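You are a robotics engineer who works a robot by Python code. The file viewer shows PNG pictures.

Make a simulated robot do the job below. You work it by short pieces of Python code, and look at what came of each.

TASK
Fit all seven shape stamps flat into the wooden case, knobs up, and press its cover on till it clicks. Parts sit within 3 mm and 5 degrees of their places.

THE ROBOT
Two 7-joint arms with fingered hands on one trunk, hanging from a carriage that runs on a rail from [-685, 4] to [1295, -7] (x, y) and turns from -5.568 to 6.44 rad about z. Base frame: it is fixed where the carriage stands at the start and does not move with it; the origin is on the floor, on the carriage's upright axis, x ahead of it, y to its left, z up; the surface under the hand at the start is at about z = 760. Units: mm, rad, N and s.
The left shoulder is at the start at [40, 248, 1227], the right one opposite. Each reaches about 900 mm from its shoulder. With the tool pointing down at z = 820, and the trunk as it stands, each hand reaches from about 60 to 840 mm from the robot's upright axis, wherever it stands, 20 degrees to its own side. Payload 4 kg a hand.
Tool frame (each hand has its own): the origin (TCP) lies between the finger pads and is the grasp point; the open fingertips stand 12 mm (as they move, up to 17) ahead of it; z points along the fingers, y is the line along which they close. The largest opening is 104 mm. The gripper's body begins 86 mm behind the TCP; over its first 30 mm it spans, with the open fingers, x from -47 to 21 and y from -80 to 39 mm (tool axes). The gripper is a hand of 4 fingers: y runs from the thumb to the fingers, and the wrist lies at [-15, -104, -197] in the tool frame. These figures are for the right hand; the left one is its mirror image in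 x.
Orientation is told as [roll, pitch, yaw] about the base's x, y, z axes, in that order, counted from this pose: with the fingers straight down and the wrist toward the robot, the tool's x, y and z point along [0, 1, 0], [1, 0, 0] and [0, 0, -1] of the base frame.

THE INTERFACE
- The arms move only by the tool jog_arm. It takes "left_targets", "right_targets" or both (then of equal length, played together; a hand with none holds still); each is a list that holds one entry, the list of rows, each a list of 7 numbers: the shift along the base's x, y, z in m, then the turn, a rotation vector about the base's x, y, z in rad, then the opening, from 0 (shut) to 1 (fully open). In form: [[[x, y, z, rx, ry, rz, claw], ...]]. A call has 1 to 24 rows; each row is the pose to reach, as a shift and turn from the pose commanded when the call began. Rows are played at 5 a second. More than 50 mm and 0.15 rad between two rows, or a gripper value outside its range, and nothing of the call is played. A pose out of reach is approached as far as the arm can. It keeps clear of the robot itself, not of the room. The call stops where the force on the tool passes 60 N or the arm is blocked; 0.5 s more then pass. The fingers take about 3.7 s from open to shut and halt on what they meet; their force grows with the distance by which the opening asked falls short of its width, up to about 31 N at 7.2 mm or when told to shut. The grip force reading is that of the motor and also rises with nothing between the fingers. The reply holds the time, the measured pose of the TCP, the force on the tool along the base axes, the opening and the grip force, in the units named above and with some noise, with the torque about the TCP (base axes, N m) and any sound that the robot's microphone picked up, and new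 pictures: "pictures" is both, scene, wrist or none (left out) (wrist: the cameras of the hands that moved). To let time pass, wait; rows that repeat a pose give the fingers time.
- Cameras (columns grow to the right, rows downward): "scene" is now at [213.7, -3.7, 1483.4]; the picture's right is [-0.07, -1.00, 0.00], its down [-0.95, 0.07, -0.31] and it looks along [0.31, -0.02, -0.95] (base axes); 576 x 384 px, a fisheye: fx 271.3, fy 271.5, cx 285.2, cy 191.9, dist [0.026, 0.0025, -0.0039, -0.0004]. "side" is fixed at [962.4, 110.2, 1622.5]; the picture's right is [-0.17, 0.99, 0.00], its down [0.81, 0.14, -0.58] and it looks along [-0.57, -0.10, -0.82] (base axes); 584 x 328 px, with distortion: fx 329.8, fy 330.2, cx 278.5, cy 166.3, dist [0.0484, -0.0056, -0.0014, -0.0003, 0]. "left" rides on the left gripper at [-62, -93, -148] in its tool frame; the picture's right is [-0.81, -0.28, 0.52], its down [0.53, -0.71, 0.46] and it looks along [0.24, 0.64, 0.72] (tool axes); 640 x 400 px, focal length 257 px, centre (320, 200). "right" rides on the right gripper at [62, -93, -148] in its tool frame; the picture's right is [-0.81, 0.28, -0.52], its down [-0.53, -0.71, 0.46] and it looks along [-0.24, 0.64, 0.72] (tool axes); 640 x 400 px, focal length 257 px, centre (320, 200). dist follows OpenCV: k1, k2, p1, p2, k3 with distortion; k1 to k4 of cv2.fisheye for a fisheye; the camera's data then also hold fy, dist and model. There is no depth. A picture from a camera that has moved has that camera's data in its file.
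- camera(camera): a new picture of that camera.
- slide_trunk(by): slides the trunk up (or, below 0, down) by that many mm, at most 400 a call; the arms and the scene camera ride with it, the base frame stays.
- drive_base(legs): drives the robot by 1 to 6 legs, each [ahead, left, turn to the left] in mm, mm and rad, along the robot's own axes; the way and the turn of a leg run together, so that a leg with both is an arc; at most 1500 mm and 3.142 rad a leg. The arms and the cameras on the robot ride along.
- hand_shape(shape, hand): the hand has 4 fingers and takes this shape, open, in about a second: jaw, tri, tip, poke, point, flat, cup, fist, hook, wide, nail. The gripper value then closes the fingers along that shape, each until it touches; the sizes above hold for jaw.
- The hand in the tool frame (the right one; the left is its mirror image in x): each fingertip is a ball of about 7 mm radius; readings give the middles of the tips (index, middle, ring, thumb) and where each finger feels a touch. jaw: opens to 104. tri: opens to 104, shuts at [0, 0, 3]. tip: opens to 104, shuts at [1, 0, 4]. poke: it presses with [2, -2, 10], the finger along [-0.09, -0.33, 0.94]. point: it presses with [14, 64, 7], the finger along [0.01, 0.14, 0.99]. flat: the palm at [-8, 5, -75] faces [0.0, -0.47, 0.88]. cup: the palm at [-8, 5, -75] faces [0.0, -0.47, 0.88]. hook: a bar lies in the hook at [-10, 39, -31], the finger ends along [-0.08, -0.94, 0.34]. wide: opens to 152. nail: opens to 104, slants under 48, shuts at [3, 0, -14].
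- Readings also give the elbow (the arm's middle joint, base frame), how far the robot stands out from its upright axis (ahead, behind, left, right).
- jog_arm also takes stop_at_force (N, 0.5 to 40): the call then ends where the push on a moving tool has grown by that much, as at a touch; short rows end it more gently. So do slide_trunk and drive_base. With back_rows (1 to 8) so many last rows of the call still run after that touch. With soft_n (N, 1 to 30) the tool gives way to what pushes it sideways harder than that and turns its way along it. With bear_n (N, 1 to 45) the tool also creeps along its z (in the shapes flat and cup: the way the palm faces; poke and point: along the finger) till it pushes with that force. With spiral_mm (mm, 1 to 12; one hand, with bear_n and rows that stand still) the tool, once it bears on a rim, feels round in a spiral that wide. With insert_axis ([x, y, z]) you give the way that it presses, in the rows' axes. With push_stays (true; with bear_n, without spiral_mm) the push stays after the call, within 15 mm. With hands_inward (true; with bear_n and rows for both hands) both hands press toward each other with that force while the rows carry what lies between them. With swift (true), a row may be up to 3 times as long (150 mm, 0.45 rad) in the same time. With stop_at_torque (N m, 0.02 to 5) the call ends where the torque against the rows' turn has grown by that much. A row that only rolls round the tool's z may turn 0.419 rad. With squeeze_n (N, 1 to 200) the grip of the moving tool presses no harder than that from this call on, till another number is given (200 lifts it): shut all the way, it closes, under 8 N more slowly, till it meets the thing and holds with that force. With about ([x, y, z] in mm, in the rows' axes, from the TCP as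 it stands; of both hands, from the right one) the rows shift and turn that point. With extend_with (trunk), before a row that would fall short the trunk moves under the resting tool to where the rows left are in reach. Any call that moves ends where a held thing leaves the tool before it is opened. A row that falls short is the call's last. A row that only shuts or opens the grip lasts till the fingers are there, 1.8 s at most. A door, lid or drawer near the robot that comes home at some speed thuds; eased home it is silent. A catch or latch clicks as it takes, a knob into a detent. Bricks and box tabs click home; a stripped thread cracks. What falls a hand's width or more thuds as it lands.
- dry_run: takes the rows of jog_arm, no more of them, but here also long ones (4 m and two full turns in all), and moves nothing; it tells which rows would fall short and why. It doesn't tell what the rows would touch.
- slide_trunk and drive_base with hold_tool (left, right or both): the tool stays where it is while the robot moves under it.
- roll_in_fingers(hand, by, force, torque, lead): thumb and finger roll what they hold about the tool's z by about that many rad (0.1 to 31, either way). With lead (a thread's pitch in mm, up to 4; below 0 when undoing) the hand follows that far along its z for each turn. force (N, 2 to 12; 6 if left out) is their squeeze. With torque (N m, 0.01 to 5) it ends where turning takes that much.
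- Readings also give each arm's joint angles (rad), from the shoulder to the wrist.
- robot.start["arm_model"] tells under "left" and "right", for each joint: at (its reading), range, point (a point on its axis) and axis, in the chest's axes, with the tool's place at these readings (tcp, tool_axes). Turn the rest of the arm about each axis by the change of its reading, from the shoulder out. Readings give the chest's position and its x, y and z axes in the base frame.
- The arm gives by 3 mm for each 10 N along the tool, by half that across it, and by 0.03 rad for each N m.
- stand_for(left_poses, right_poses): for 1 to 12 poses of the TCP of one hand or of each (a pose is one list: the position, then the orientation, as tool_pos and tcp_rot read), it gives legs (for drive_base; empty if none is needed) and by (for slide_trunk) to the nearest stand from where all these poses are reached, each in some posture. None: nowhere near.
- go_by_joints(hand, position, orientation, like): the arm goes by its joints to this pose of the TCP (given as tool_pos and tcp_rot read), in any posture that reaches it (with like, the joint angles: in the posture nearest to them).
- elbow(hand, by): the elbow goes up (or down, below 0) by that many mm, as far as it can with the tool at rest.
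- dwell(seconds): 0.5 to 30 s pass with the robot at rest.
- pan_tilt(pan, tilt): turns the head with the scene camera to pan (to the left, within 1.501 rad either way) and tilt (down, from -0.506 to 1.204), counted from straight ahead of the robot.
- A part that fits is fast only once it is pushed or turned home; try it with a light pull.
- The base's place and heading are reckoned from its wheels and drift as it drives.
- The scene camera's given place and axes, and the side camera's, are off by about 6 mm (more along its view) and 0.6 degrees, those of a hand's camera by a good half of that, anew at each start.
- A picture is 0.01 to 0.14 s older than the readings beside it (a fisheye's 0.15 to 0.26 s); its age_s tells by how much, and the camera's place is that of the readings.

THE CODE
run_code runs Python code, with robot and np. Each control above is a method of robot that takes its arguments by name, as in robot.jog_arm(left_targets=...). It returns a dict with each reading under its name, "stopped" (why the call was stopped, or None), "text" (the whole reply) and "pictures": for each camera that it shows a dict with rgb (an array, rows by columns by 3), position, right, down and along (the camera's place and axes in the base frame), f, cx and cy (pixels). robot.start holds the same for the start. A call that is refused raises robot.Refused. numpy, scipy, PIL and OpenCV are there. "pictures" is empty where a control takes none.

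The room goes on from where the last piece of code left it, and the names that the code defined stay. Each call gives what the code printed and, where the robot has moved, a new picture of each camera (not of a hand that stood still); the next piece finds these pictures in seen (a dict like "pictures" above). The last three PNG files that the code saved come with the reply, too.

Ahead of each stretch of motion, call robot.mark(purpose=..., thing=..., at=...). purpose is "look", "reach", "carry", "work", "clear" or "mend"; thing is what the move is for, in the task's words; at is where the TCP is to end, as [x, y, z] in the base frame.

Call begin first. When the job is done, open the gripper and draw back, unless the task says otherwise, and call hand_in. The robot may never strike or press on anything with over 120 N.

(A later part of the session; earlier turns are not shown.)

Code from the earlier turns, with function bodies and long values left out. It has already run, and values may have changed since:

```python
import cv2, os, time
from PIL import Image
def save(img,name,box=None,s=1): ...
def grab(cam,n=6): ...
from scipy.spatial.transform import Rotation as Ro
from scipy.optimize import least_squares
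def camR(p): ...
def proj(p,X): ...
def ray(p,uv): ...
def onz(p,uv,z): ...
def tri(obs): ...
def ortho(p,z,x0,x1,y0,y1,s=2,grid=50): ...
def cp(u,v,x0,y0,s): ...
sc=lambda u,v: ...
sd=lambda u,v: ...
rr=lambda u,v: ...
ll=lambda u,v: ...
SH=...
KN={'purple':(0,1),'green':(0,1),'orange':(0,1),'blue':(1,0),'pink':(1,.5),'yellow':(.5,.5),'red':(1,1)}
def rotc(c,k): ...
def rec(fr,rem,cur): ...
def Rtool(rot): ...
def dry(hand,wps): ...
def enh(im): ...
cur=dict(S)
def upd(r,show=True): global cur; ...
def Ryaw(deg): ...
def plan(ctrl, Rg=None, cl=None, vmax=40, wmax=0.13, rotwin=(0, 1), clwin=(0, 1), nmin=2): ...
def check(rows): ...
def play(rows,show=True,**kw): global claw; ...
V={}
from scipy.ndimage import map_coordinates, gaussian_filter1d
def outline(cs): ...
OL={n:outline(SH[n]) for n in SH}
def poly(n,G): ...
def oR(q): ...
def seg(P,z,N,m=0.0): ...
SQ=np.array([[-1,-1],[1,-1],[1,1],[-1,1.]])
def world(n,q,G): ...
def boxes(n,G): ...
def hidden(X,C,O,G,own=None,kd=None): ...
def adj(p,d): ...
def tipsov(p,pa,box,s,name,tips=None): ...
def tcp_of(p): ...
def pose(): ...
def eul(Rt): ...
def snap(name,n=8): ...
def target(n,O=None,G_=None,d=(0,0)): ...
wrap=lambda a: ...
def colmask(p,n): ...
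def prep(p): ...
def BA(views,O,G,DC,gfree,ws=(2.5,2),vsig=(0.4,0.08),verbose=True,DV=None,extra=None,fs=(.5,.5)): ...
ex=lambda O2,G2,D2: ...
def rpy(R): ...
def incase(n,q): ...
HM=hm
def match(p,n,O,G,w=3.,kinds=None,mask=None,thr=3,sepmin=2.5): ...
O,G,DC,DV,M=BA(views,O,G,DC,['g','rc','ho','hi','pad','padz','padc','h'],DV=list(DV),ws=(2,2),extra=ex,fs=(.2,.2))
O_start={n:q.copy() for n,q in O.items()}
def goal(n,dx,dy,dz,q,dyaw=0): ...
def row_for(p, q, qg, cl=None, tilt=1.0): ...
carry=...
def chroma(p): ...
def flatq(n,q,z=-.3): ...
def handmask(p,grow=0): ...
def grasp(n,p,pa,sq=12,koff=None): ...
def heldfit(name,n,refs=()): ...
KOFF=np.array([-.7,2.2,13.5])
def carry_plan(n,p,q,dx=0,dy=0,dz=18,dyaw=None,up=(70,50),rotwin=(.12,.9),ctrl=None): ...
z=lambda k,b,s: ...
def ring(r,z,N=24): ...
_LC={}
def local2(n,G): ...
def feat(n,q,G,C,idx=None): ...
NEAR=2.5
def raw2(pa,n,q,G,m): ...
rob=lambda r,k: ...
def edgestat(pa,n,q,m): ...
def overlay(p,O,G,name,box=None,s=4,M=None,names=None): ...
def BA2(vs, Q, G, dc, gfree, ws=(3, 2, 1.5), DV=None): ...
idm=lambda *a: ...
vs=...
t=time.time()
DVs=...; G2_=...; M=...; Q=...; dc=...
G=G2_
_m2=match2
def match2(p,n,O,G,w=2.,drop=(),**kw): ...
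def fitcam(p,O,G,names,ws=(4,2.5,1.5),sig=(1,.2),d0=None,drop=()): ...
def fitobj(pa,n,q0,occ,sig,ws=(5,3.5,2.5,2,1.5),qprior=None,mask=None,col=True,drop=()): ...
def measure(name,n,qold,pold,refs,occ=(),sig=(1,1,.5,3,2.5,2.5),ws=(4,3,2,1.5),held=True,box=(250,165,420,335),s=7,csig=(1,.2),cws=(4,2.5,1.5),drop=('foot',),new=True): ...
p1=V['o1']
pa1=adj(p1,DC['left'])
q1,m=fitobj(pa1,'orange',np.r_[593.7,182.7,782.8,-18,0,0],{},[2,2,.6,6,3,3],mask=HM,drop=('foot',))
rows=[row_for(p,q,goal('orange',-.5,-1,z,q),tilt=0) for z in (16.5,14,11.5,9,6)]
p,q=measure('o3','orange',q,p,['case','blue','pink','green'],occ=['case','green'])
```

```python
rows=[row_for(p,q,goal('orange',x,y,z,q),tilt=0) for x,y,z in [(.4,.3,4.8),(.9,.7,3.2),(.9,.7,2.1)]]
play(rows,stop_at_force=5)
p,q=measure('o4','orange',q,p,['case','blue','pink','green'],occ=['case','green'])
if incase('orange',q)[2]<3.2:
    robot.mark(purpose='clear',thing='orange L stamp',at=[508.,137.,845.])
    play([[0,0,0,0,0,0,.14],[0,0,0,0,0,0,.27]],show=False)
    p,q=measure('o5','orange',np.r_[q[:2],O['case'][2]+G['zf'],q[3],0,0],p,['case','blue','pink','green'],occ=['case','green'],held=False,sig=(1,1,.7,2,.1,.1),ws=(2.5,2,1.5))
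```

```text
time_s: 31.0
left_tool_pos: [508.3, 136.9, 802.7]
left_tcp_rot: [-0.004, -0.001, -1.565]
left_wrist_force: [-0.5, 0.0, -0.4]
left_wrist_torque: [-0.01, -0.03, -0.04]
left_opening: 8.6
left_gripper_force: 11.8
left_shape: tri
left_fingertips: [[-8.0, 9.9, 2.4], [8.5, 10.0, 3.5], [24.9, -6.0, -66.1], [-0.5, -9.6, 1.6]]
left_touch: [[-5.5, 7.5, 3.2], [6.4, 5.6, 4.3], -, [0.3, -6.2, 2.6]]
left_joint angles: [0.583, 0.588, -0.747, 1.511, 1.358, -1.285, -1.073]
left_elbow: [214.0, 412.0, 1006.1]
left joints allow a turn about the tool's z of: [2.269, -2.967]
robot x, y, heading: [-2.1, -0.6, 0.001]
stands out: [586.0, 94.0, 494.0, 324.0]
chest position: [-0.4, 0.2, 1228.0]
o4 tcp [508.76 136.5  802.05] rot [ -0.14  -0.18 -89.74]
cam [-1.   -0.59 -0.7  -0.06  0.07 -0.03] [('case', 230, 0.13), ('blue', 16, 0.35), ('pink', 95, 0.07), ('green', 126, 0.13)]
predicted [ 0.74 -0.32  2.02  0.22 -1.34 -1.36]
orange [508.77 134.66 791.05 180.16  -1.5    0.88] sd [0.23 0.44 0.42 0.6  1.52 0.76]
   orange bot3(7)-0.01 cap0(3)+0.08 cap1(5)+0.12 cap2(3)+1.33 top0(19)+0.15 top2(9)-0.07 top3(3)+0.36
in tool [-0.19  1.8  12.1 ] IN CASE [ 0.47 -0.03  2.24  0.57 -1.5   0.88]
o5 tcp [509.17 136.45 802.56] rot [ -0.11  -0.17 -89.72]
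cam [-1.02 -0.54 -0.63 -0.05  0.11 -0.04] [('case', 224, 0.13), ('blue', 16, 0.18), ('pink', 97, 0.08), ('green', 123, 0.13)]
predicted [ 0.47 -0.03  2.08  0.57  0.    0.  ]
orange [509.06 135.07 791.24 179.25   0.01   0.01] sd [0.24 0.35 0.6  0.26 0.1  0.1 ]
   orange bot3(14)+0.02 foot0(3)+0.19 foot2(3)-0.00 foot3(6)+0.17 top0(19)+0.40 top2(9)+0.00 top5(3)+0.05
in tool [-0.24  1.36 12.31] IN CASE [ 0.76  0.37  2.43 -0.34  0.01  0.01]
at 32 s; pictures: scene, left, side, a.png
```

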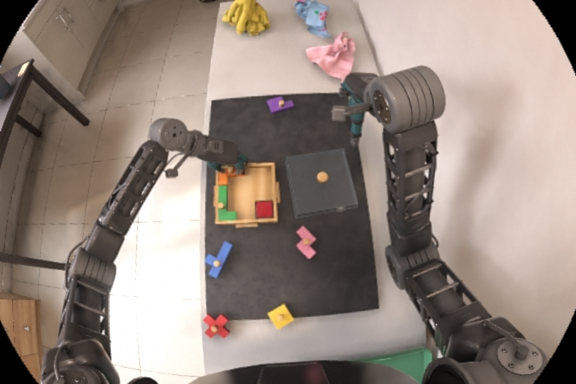

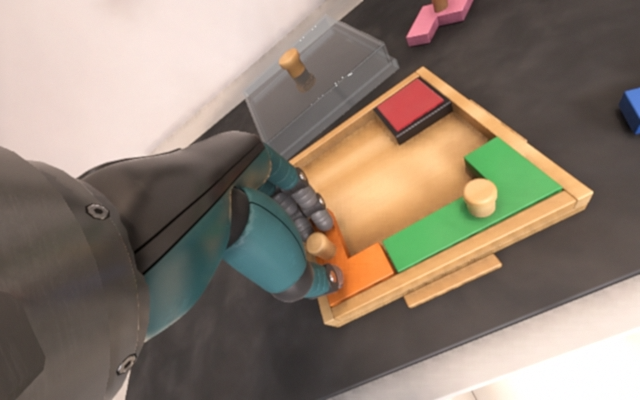

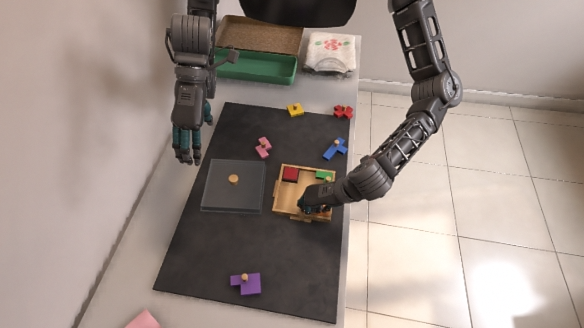

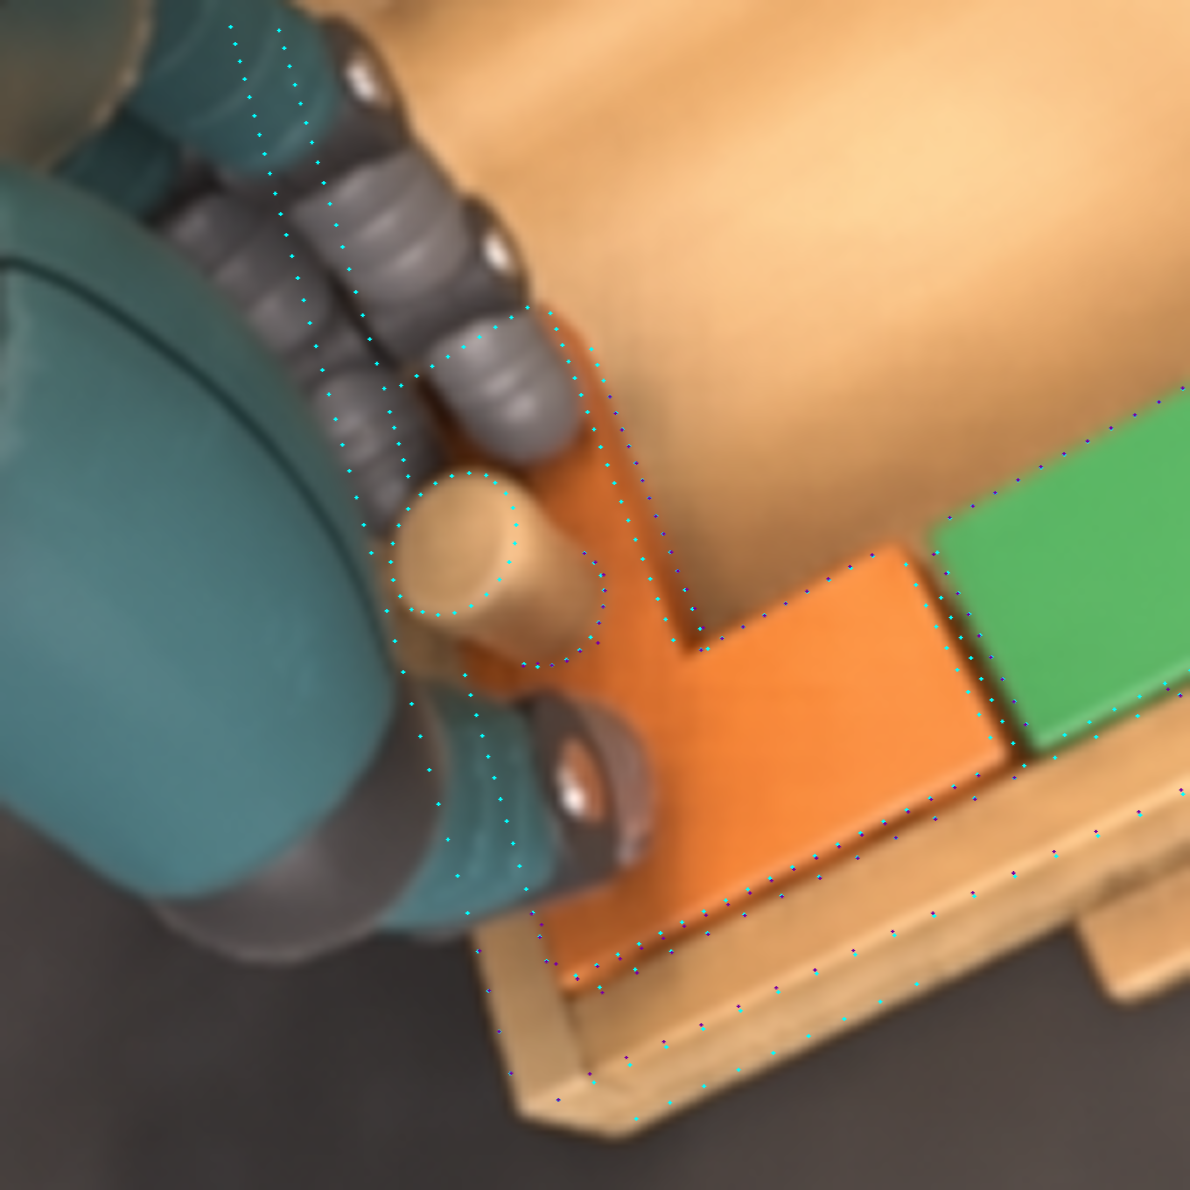

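```python
def settle(n,q):
    O[n]=np.r_[q[:2],O['case'][2]+G['zf'],q[3],0,0]
settle('orange',q)
def reach_plan(n,yaw,up=(80,80),ctrl=(),rotwin=(.1,.85),hov=24):
    Rg=Ryaw(yaw); T=O[n][:3]-Rg@KOFF; p0,_=pose()
    rows=plan([p0+[0,0,up[0]],p0+[0,0,up[0]],*ctrl,T+[0,0,up[1]],T+[0,0,hov]],Rg,.33,rotwin=rotwin,wmax=.142,clwin=(.1,.3))
    a=np.array(rows); print('to',T.round(1),len(rows),np.linalg.norm(np.diff(a[:,3:6],axis=0),axis=1).max().round(3)); print((a[:,:3]*1000+p0).round(0).tolist())
    last=list(rows[-1]); last[2]-=(hov+2)/1000
    return rows,T,check((rows+[last])[-24:])
def look(name,n,extra=()):
    p=snap(name); pa,d,Mc=fitcam(adj(p,DC['left']),O,G,[n,*extra],ws=(5,3,2,1.5),sig=(2,.15),drop=('bot',)); p['pa']=pa
    print('knob in tool',(p['Rt'].T@(O[n][:3]-p['tcp']-(pa['position']-adj(p,DC['left'])['position']))).round(2))
    overlay(pa,O,G,'a.png',(220,150,460,370),5,M=Mc.values()); return p,pa
rows,T,ok=reach_plan('purple',-8)
if ok:
    robot.mark(purpose='reach',thing='purple P stamp',at=[float(x) for x in T])
    play(rows); p,pa=look('p0','purple')
```

```text
to [723.8 -18.2 796.3] 15 0.132
[[509.0, 136.0, 815.0], [511.0, 135.0, 838.0], [520.0, 128.0, 857.0], [537.0, 116.0, 867.0], [555.0, 103.0, 871.0], [573.0, 90.0, 872.0], [592.0, 77.0, 872.0], [610.0, 64.0, 870.0], [629.0, 50.0, 868.0], [647.0, 37.0, 865.0], [665.0, 24.0, 861.0], [683.0, 11.0, 855.0], [704.0, -4.0, 846.0], [720.0, -16.0, 832.0], [724.0, -18.0, 820.0]]
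DRY: every row is in reach
time_s: 36.0
left_tool_pos: [724.1, -16.8, 821.8]
left_tcp_rot: [-0.002, 0.004, -0.142]
left_wrist_force: [0.3, 0.0, -0.2]
left_wrist_torque: [-0.04, -0.01, -0.02]
left_opening: 32.0
left_gripper_force: 0.0
left_shape: tri
left_fingertips: [[-8.0, 24.2, 4.0], [7.9, 25.5, 3.1], [25.6, -6.9, -55.7], [0.5, -25.1, 3.3]]
left_joint angles: [1.025, -0.115, -0.918, 0.611, 0.372, -0.906, 0.571]
left_elbow: [324.0, 183.5, 1074.6]
left joints allow a turn about the tool's z of: [0.524, -0.349]
robot x, y, heading: [-2.1, -0.6, 0.001]
stands out: [788.0, 94.0, 311.0, 324.0]
chest position: [0.2, 0.0, 1225.1]
p0 tcp [724.21 -18.46 820.93] rot [-0.1   0.23 -8.05]
cam [ 0.04  0.09  0.97  0.   -0.02  0.04] [('purple', 72, 0.08)]
knob in tool [-0.65  1.37 37.4 ]
at 36 s; pictures: scene, left, side, a.png
```

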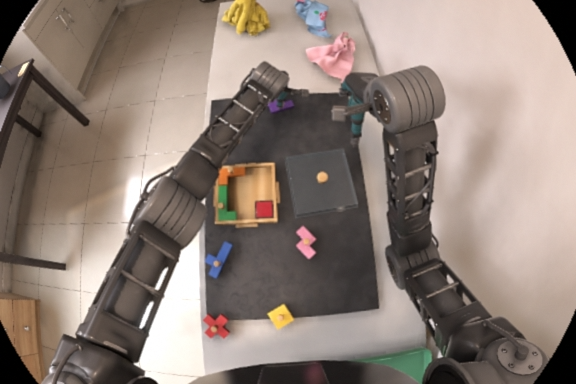

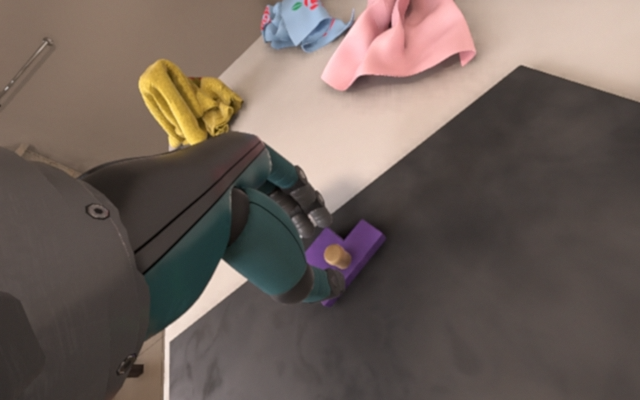

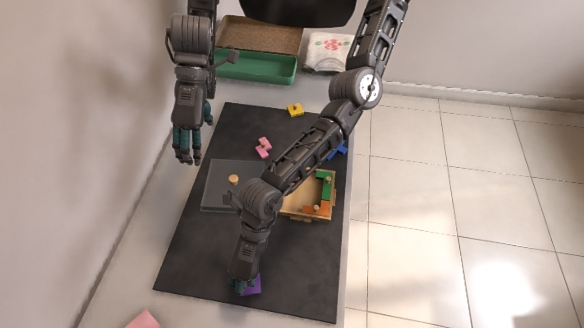

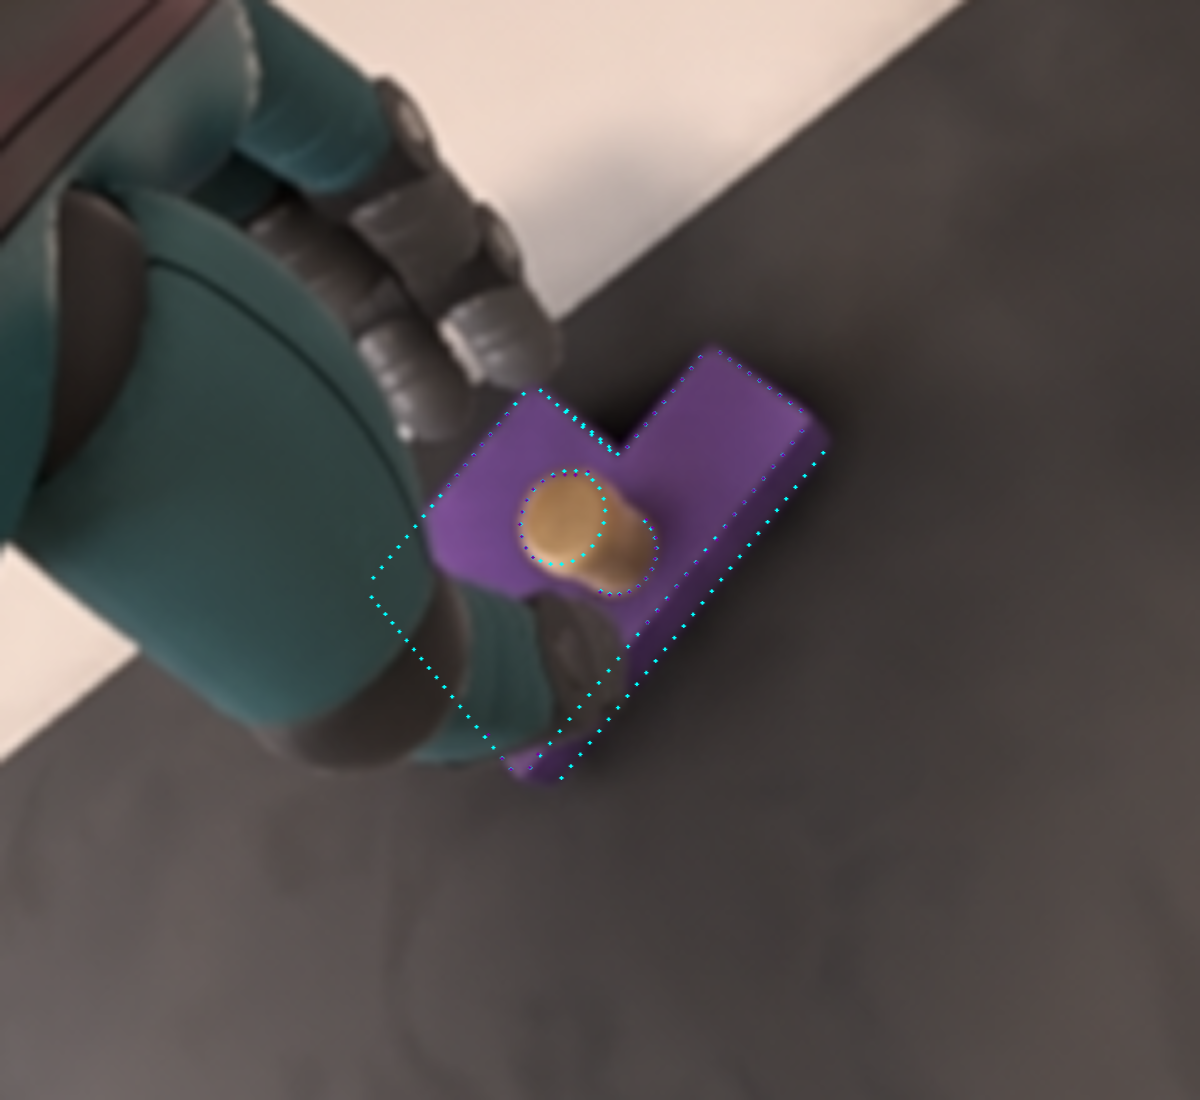

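```python
def heldfit(name,n):
    p=snap(name); pa=adj(p,DC['left']); q0=O[n].copy(); q0[:3]=p['tcp']+p['Rt']@[-.3,2.1,KOFF[2]]
    q,m=fitobj(pa,n,q0,{},[1,1,1,6,.7,.7],mask=HM,drop=('foot',))
    print('in tool',(p['Rt'].T@(q[:3]-p['tcp'])).round(2),'moved',(q-O[n]).round(2))
    overlay(pa,{n:q},G,'a.png',(250,165,420,335),6,M=[m]); return p,q
def clearance(n,p,q,rows):
    # least distance between the held stamp and other knobs, stamps, the case and the cover, row by row
    a=np.vstack([np.zeros(7),rows]); out=[]; X=local2(n,G)['X']; X=X[X[:,2]<0]@oR(q).T+q[:3]-p['tcp']
    for i in range(1,len(a)):
        dm=1e9
        for f in(.25,.5,.75,1):
            r=a[i-1]*(1-f)+a[i]*f; Y=X@Ro.from_rotvec(r[3:6]).as_matrix().T+p['tcp']+r[:3]*1000
            for k,qk in {**O,'cover':COV}.items():
                if k in(n,'mat'): continue
                y=(Y-qk[:3])@oR(qk); B=boxes(k,G) if k!='cover' else [([-90,-90,-35],[90,90,0]),([-15,-15,0],[15,15,28])]
                for lo,hi in B: dm=min(dm,np.linalg.norm(np.maximum(np.maximum(np.array(lo)-y,y-np.array(hi)),0),axis=1).min())
                if k in SH: dm=min(dm,np.hypot(np.maximum(np.hypot(y[:,0],y[:,1])-7.8,0),np.maximum(y[:,2]-20,0)).min())
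        out.append(round(dm))
    print('clearance',out); return min(out[1:])
COV=np.array([462,-110,803,6,0,0.])
grasp('purple',p,pa)
p,q=heldfit('p1','purple')
tg=target('purple')
rows,T=carry_plan('purple',p,q,dx=-1,dy=-1,up=(70,45),ctrl=[tg[:3]+[0,-30,100],tg[:3]+[-1,-1,85]],rotwin=(.17,.85))
clearance('purple',p,q,rows); check(rows)
```

```text
shift [ -0.91   0.13 -23.89]
time_s: 38.4
left_tool_pos: [723.0, -17.1, 797.1]
left_tcp_rot: [0.0, 0.003, -0.142]
left_wrist_force: [0.6, 0.2, 0.1]
left_mean force: [-0.13, -0.08, 0.16]
left_wrist_torque: [0.01, -0.02, 0.0]
left_opening: 13.0
left_gripper_force: 8.4
left_shape: tri
left_fingertips: [[-9.2, 13.6, 4.0], [8.8, 12.1, 2.4], [25.1, -4.5, -64.2], [-1.5, -8.9, 2.5]]
left_touch: [[-6.4, 10.1, 2.6], [4.9, 8.9, 0.5], -, [-1.6, -3.2, 0.0]]
left_joint angles: [1.051, -0.127, -1.058, 0.517, 0.476, -0.815, 0.607]
left_elbow: [325.5, 181.0, 1081.3]
left joints allow a turn about the tool's z of: [0.349, -0.349]
robot x, y, heading: [-2.1, -0.6, 0.001]
stands out: [778.0, 94.0, 311.0, 324.0]
chest position: [0.8, -0.7, 1227.5]
p1 tcp [722.54 -16.53 797.52] rot [-0.05  0.2  -8.11]
purple [725.53 -18.41 784.6   14.13   0.69   0.67] sd [0.23 0.11 0.32 0.33 0.36 0.43]
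   purple bot5(23)-0.03 cap0(6)+0.05 cap1(1)-0.31 cap3(5)-0.66 top0(9)+0.04 top1(5)-0.07 top4(2)+0.07 top5(15)-0.26
in tool [-1.43  3.27 12.91] moved [-0.37  0.76  1.85 -1.29  0.69  0.67]
to [459.9 136.5 819.7] [  -0.     0.2 -112.6] 18 0.14
[[722.0, -16.0, 811.0], [711.0, -11.0, 833.0], [686.0, 1.0, 848.0], [669.0, 10.0, 853.0], [652.0, 18.0, 858.0], [635.0, 27.0, 862.0], [618.0, 36.0, 865.0], [601.0, 45.0, 867.0], [583.0, 54.0, 869.0], [566.0, 64.0, 870.0], [549.0, 73.0, 872.0], [533.0, 83.0, 872.0], [516.0, 93.0, 872.0], [499.0, 104.0, 871.0], [483.0, 115.0, 869.0], [464.0, 130.0, 858.0], [460.0, 136.0, 833.0], [460.0, 136.0, 820.0]]
clearance [165, 155, 136, 120, 101, 83, 68, 58, 57, 56, 58, 55, 45, 39, 35, 24, 7, 6]
DRY: every row is in reach
at 38 s; pictures: scene, left, side, a.png
```

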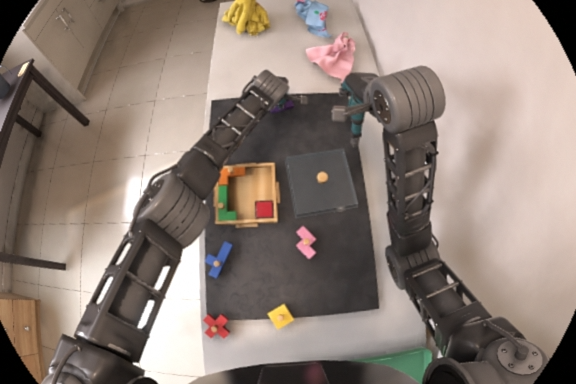

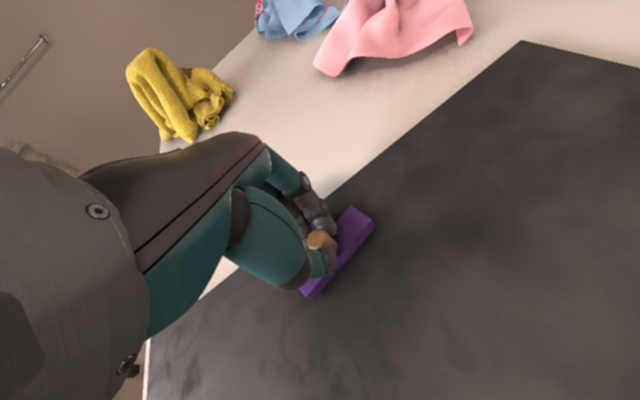

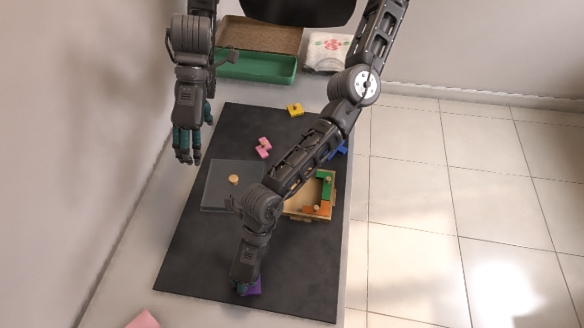

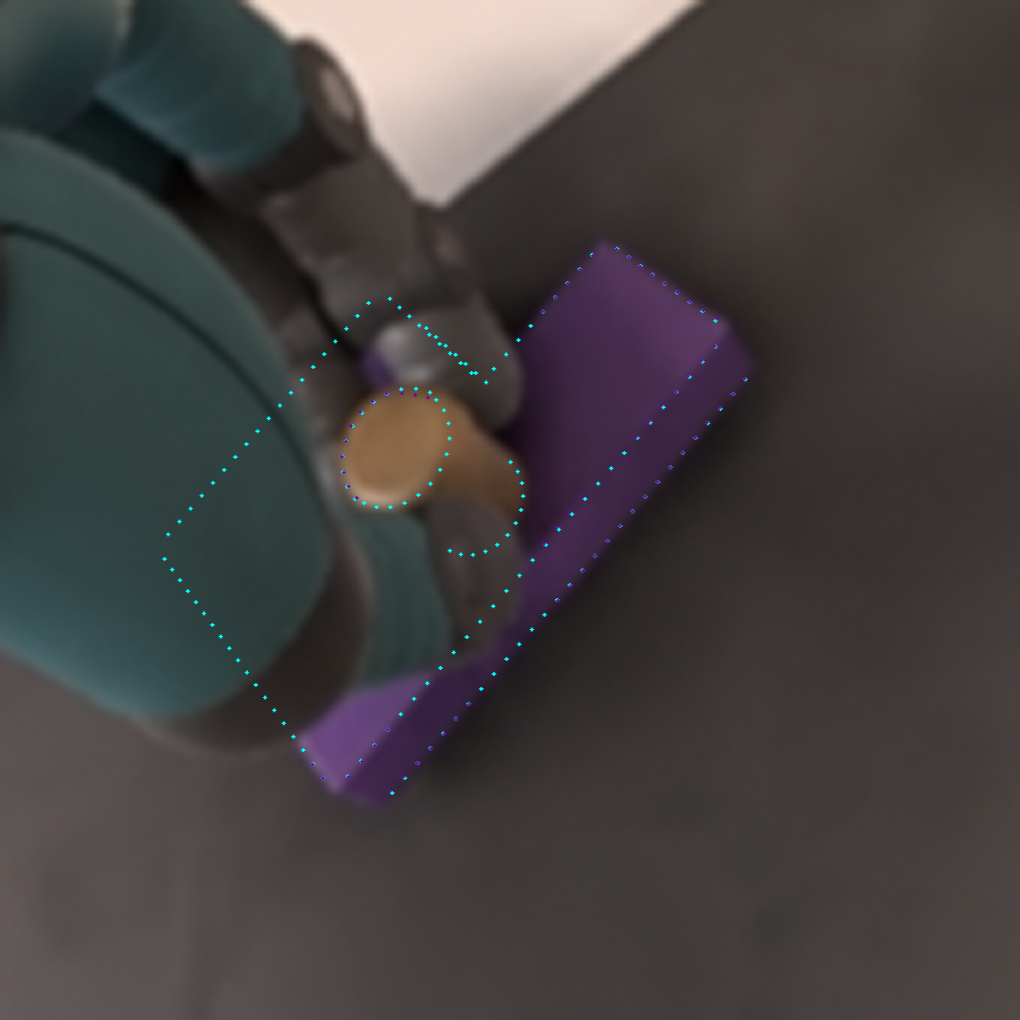

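```python
def soften(rows):
    a=np.array(rows)
    if len(a)>22: return rows
    t=np.r_[np.arange(len(a)-3),len(a)-4+np.array([.9,1.65,2.25,2.72,3])]
    return np.array([np.interp(t,np.arange(len(a)),a[:,k]) for k in range(7)]).T.tolist()
rows,T=carry_plan('purple',p,q,dx=-2,dy=-1.5,up=(70,45),ctrl=[tg[:3]+[0,-30,100],tg[:3]+[-2,-1,85]],rotwin=(.17,.85)); rows=soften(rows)
if clearance('purple',p,q,rows)>4 and check(rows):
    robot.mark(purpose='carry',thing='purple P stamp',at=[float(T[0]+2),float(T[1]+1.5),float(T[2]-16)])
    play(rows)
    p,q=measure('p2','purple',q,p,['case','blue','pink','green','orange'],sig=(1.5,1.5,.7,5,3,3),ws=(6,4,3,2,1.5))
```

```text
to [458.9 136.  819.7] [  -0.     0.2 -112.6] 18 0.141
[[722.0, -16.0, 811.0], [711.0, -11.0, 833.0], [685.0, 1.0, 848.0], [669.0, 10.0, 853.0], [652.0, 18.0, 858.0], [635.0, 27.0, 862.0], [617.0, 36.0, 865.0], [600.0, 45.0, 867.0], [583.0, 54.0, 869.0], [566.0, 64.0, 870.0], [549.0, 73.0, 872.0], [532.0, 83.0, 872.0], [515.0, 93.0, 872.0], [499.0, 104.0, 871.0], [483.0, 114.0, 869.0], [463.0, 130.0, 858.0], [459.0, 136.0, 833.0], [459.0, 136.0, 820.0]]
clearance [165, 155, 136, 120, 101, 83, 67, 58, 57, 56, 58, 55, 45, 39, 35, 25, 10, 8, 8, 6]
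DRY: every row is in reach
time_s: 42.8
left_tool_pos: [458.5, 135.0, 820.4]
left_tcp_rot: [0.003, 0.001, -1.963]
left_wrist_force: [0.9, 0.4, 0.0]
left_wrist_torque: [-0.01, -0.02, 0.03]
left_opening: 12.1
left_gripper_force: 8.3
left_shape: tri
left_fingertips: [[-8.3, 13.2, 3.8], [8.5, 10.7, 3.2], [25.4, -3.7, -66.2], [-0.9, -7.7, 2.4]]
left_touch: [[-6.3, 9.5, 1.2], [4.8, 7.6, 0.9], -, [-0.6, -2.6, 1.0]]
left_joint angles: [0.846, 0.747, -1.154, 1.593, 1.684, -1.269, -1.332]
left_elbow: [243.6, 447.5, 1066.1]
left joints allow a turn about the tool's z of: [2.094, -2.967]
robot x, y, heading: [-2.1, -0.6, 0.001]
stands out: [586.0, 94.0, 528.0, 324.0]
chest position: [0.7, -0.7, 1227.3]
p2 tcp [460.25 134.46 819.11] rot [   0.21    0.02 -112.34]
cam [ 1.   -0.99 -0.78  0.14  0.08  0.04] [('case', 181, 0.15), ('blue', 172, 0.09), ('pink', 132, 0.09), ('green', 100, 0.14), ('orange', 62, 0.31)]
predicted [-2.43 -2.59 17.91  0.18  0.18 -0.92]
purple [456.11 132.95 806.54 -87.08   3.23  -2.78] sd [0.07 0.23 0.32 0.35 0.56 0.4 ]
   purple bot5(24)+0.06 cap0(6)+0.02 cap1(1)-1.03 cap3(6)-0.18 top0(9)-0.01 top1(5)+0.00 top4(2)+0.01 top5(18)-0.58
in tool [-1.37  2.74 13.09] IN CASE [-2.18 -2.12 17.72  3.33  3.23 -2.78]
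at 43 s; pictures: scene, left, side, a.png
```

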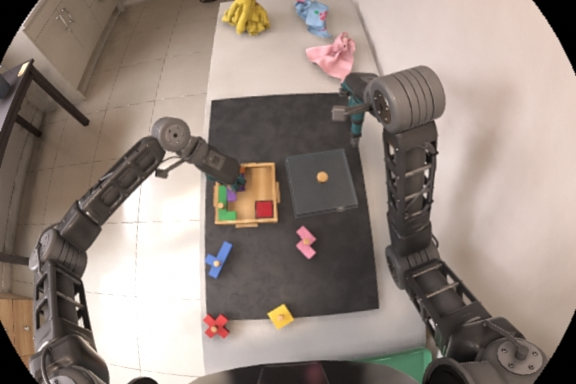

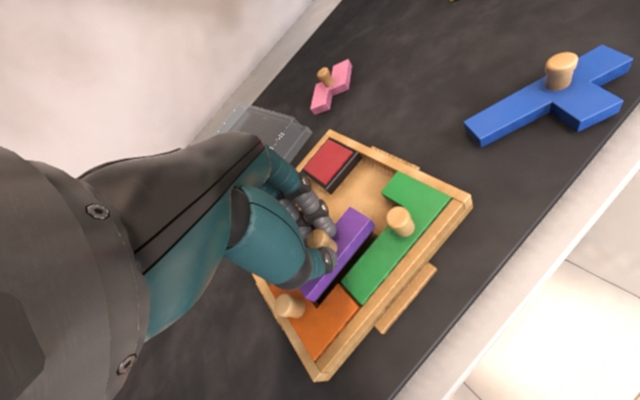

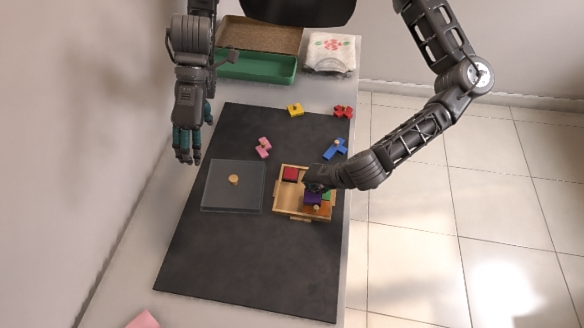

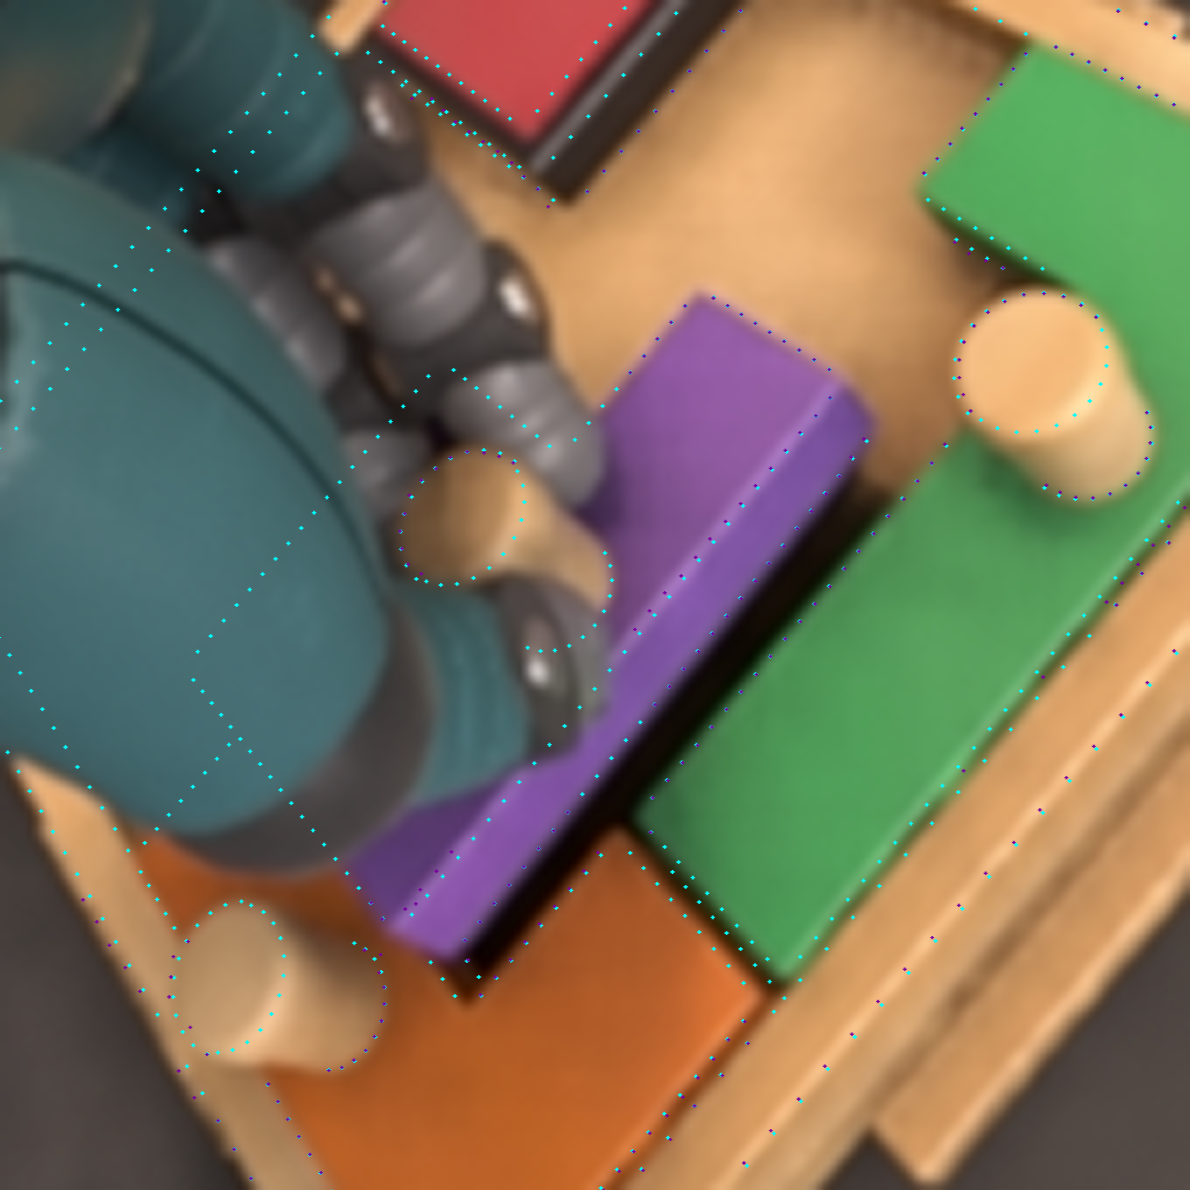

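```python
rows=[row_for(p,q,goal('purple',-.7,-.7,z,q),tilt=.85) for z in (16.5,14,11.5,9,6)]
play(rows,stop_at_force=3.5)
refs=['case','blue','pink','green','orange']
p,q=measure('p3','purple',q,p,refs,occ=['case','green','orange'])
```

```text
time_s: 44.1
left_tool_pos: [461.8, 137.7, 808.0]
left_tcp_rot: [-0.019, -0.055, -2.019]
left_wrist_force: [0.0, 1.1, -0.7]
left_wrist_torque: [0.02, 0.01, 0.03]
left_opening: 12.2
left_gripper_force: 8.5
left_shape: tri
left_fingertips: [[-8.3, 13.2, 3.8], [7.3, 11.4, 3.0], [25.4, -3.7, -66.2], [0.5, -7.7, 1.8]]
left_touch: [[-4.7, 9.6, 2.4], [4.3, 8.5, 2.3], -, [-0.2, -2.8, 1.5]]
left_joint angles: [0.838, 0.703, -1.145, 1.489, 1.745, -1.325, -1.45]
left_elbow: [244.1, 437.0, 1059.3]
left joints allow a turn about the tool's z of: [1.92, -2.967]
robot x, y, heading: [-2.1, -0.6, 0.001]
stands out: [588.0, 94.0, 517.0, 324.0]
chest position: [0.8, -0.8, 1227.3]
p3 tcp [461.64 137.6  807.22] rot [  -1.02   -3.15 -115.69]
cam [-0.24 -0.54 -0.1   0.01  0.05 -0.06] [('case', 182, 0.14), ('blue', 174, 0.09), ('pink', 133, 0.1), ('green', 120, 0.22), ('orange', 69, 0.24)]
predicted [-0.02 -0.06  5.9   0.09  0.81 -0.49]
purple [458.13 134.85 794.64 -92.45   0.06  -0.98] sd [0.1  0.39 0.44 0.61 0.86 0.49]
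   purple cap0(6)+0.02 cap1(1)-0.59 cap3(5)-0.07 top0(9)+0.03 top1(5)-0.02 top5(18)-0.02
in tool [-1.45  2.93 13.18] IN CASE [-0.17 -0.21  5.83 -2.04  0.06 -0.98]
at 44 s; pictures: scene, left, side, a.png
```

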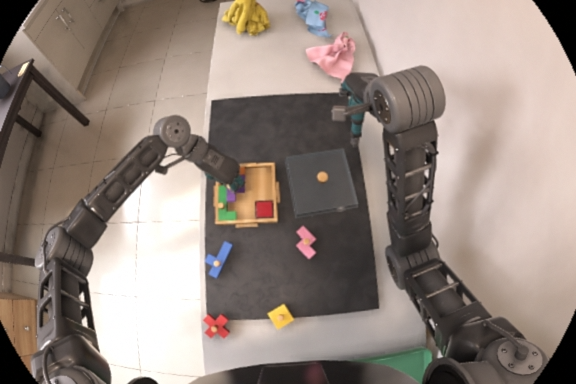

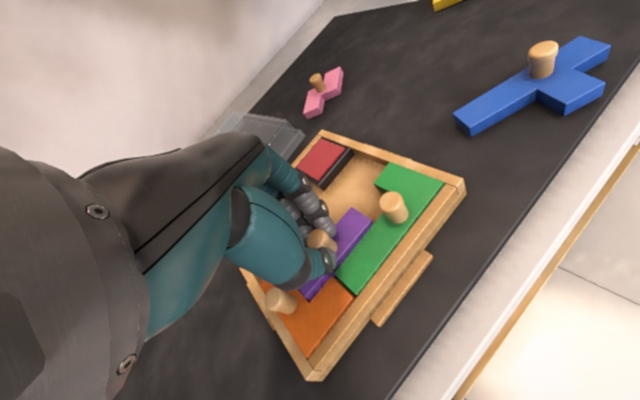

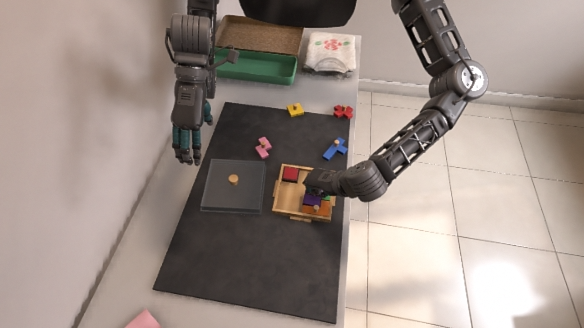

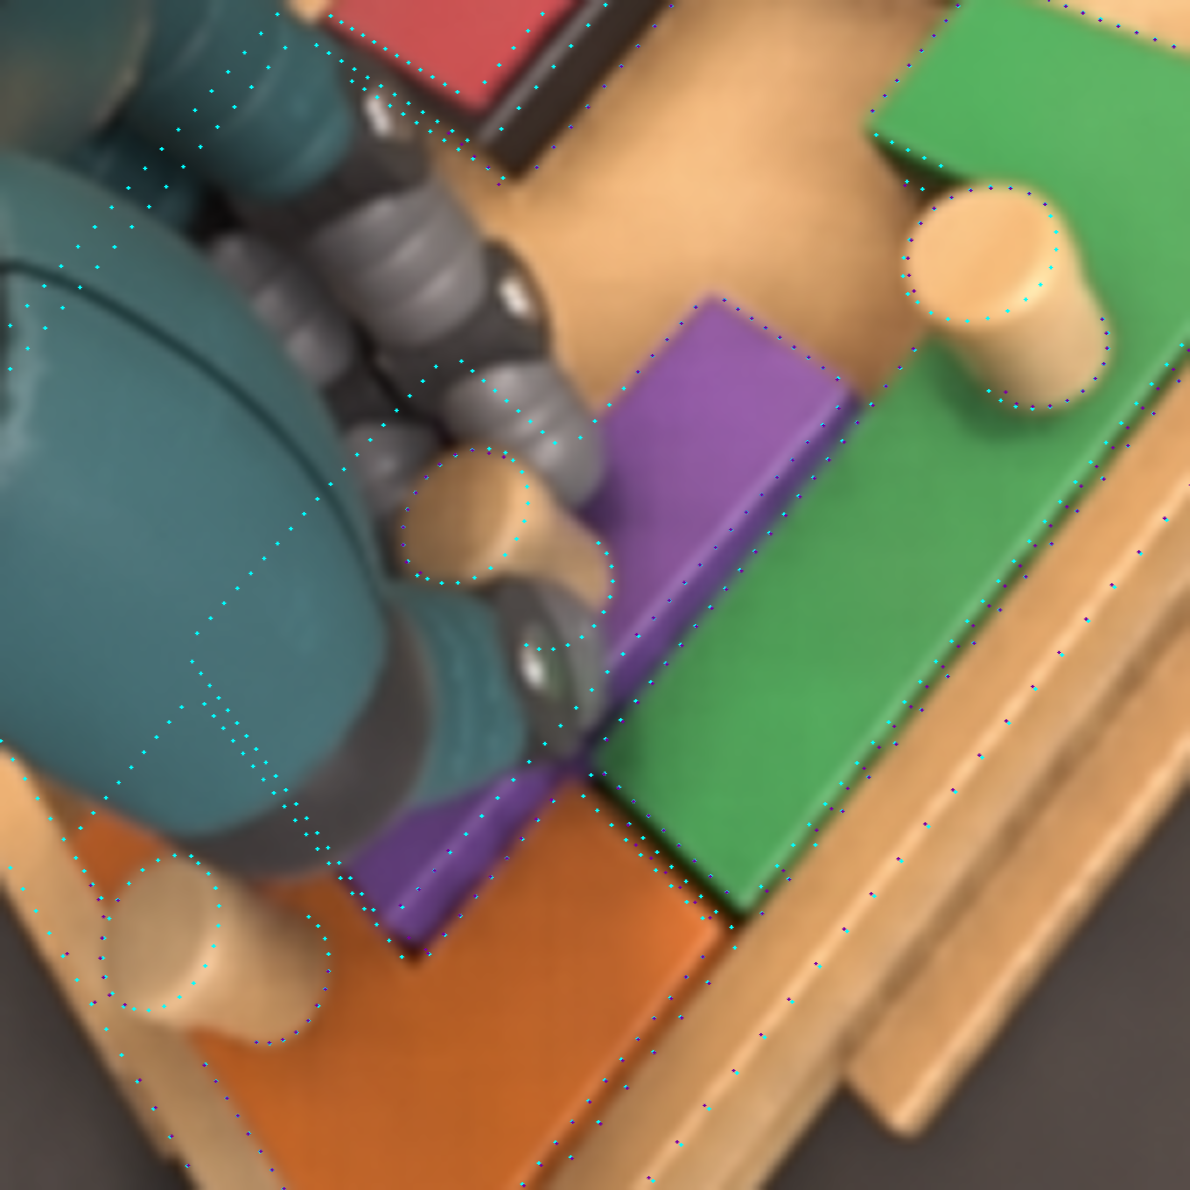

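```python
def finish(n,p,q,dx,dy,refs,occ,tag,zend=1.9):
    c=incase(n,q); zs=np.linspace(c[2],zend,4)[1:]
    rows=[row_for(p,q,goal(n,c[0]+(dx-c[0])*f,c[1]+(dy-c[1])*f,z,q),tilt=0) for f,z in zip((.6,1,1),zs)]
    play(rows,stop_at_force=5)
    p,q=measure(tag+'4',n,q,p,refs,occ=occ)
    if incase(n,q)[2]<3.2:
        robot.mark(purpose='clear',thing=n+' stamp',at=[float(p['tcp'][0]),float(p['tcp'][1]),845.])
        play([[0,0,0,0,0,0,.14],[0,0,0,0,0,0,.27]],show=False); print('opened',cur['left_opening'],cur['left_wrist_force'])
        p,q=measure(tag+'5',n,np.r_[q[:2],O['case'][2]+G['zf'],q[3],0,0],p,refs,occ=occ,held=False,sig=(1,1,.7,2,.1,.1),ws=(2.5,2,1.5))
        settle(n,q)
    return p,q
p,q=finish('purple',p,q,1.1,.9,refs,['case','green','orange'],'p')
```

```text
time_s: 45.2
left_tool_pos: [461.8, 139.0, 803.8]
left_tcp_rot: [-0.017, -0.055, -1.992]
left_wrist_force: [-1.0, 0.3, 1.3]
left_wrist_torque: [-0.03, -0.01, 0.01]
left_opening: 12.3
left_gripper_force: 8.5
left_shape: tri
left_fingertips: [[-8.3, 13.2, 3.8], [7.3, 11.4, 3.0], [25.4, -3.7, -66.2], [0.6, -8.6, 2.3]]
left_touch: [[-5.4, 10.5, 1.4], [5.2, 7.8, 2.3], -, [-0.8, -2.9, 1.6]]
left_joint angles: [0.829, 0.707, -1.141, 1.487, 1.74, -1.306, -1.436]
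left_elbow: [245.0, 436.4, 1055.4]
left joints allow a turn about the tool's z of: [1.92, -3.84]
robot x, y, heading: [-2.1, -0.6, 0.001]
stands out: [586.0, 94.0, 519.0, 324.0]
chest position: [0.8, -0.6, 1227.3]
p4 tcp [462.94 137.97 803.68] rot [  -1.09   -3.16 -114.06]
cam [ 0.04 -0.37 -0.78 -0.01  0.04  0.08] [('case', 182, 0.12), ('blue', 173, 0.09), ('pink', 143, 0.11), ('green', 116, 0.26), ('orange', 53, 0.18)]
predicted [ 1.32  0.78  2.55 -0.51  0.1  -1.02]
purple [459.67 135.74 791.28 -90.86  -0.33  -0.78] sd [0.1  0.41 0.46 0.69 0.99 0.51]
   purple cap0(6)+0.01 cap1(1)-0.71 cap3(5)+0.01 top0(9)-0.02 top1(5)+0.02 top5(2)+0.89
in tool [-1.37  2.99 13.26] IN CASE [ 1.36  0.7   2.47 -0.45 -0.33 -0.78]
opened 27.4 [-1.2, -0.5, 1.6]
p5 tcp [462.61 137.14 802.98] rot [  -1.12   -3.18 -114.13]
cam [-0.32 -0.51 -1.44 -0.07 -0.    0.07] [('case', 183, 0.14), ('blue', 175, 0.11), ('pink', 142, 0.08), ('green', 113, 0.48), ('orange', 49, 0.29)]
predicted [ 1.36  0.7   2.08 -0.45  0.    0.  ]
purple [459.45 135.51 790.52 -91.37  -0.    -0.02] sd [0.08 0.35 0.4  0.45 0.1  0.1 ]
   purple cap0(1)-0.02 cap1(1)-0.15 foot1(5)-0.02 foot2(6)-0.05 foot3(1)-0.10 top0(9)-0.01 top1(7)-0.01
in tool [-1.78  2.75 14.03] IN CASE [ 1.14  0.46  1.71 -0.96 -0.   -0.02]
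at 47 s; pictures: scene, left, side, a.png
```

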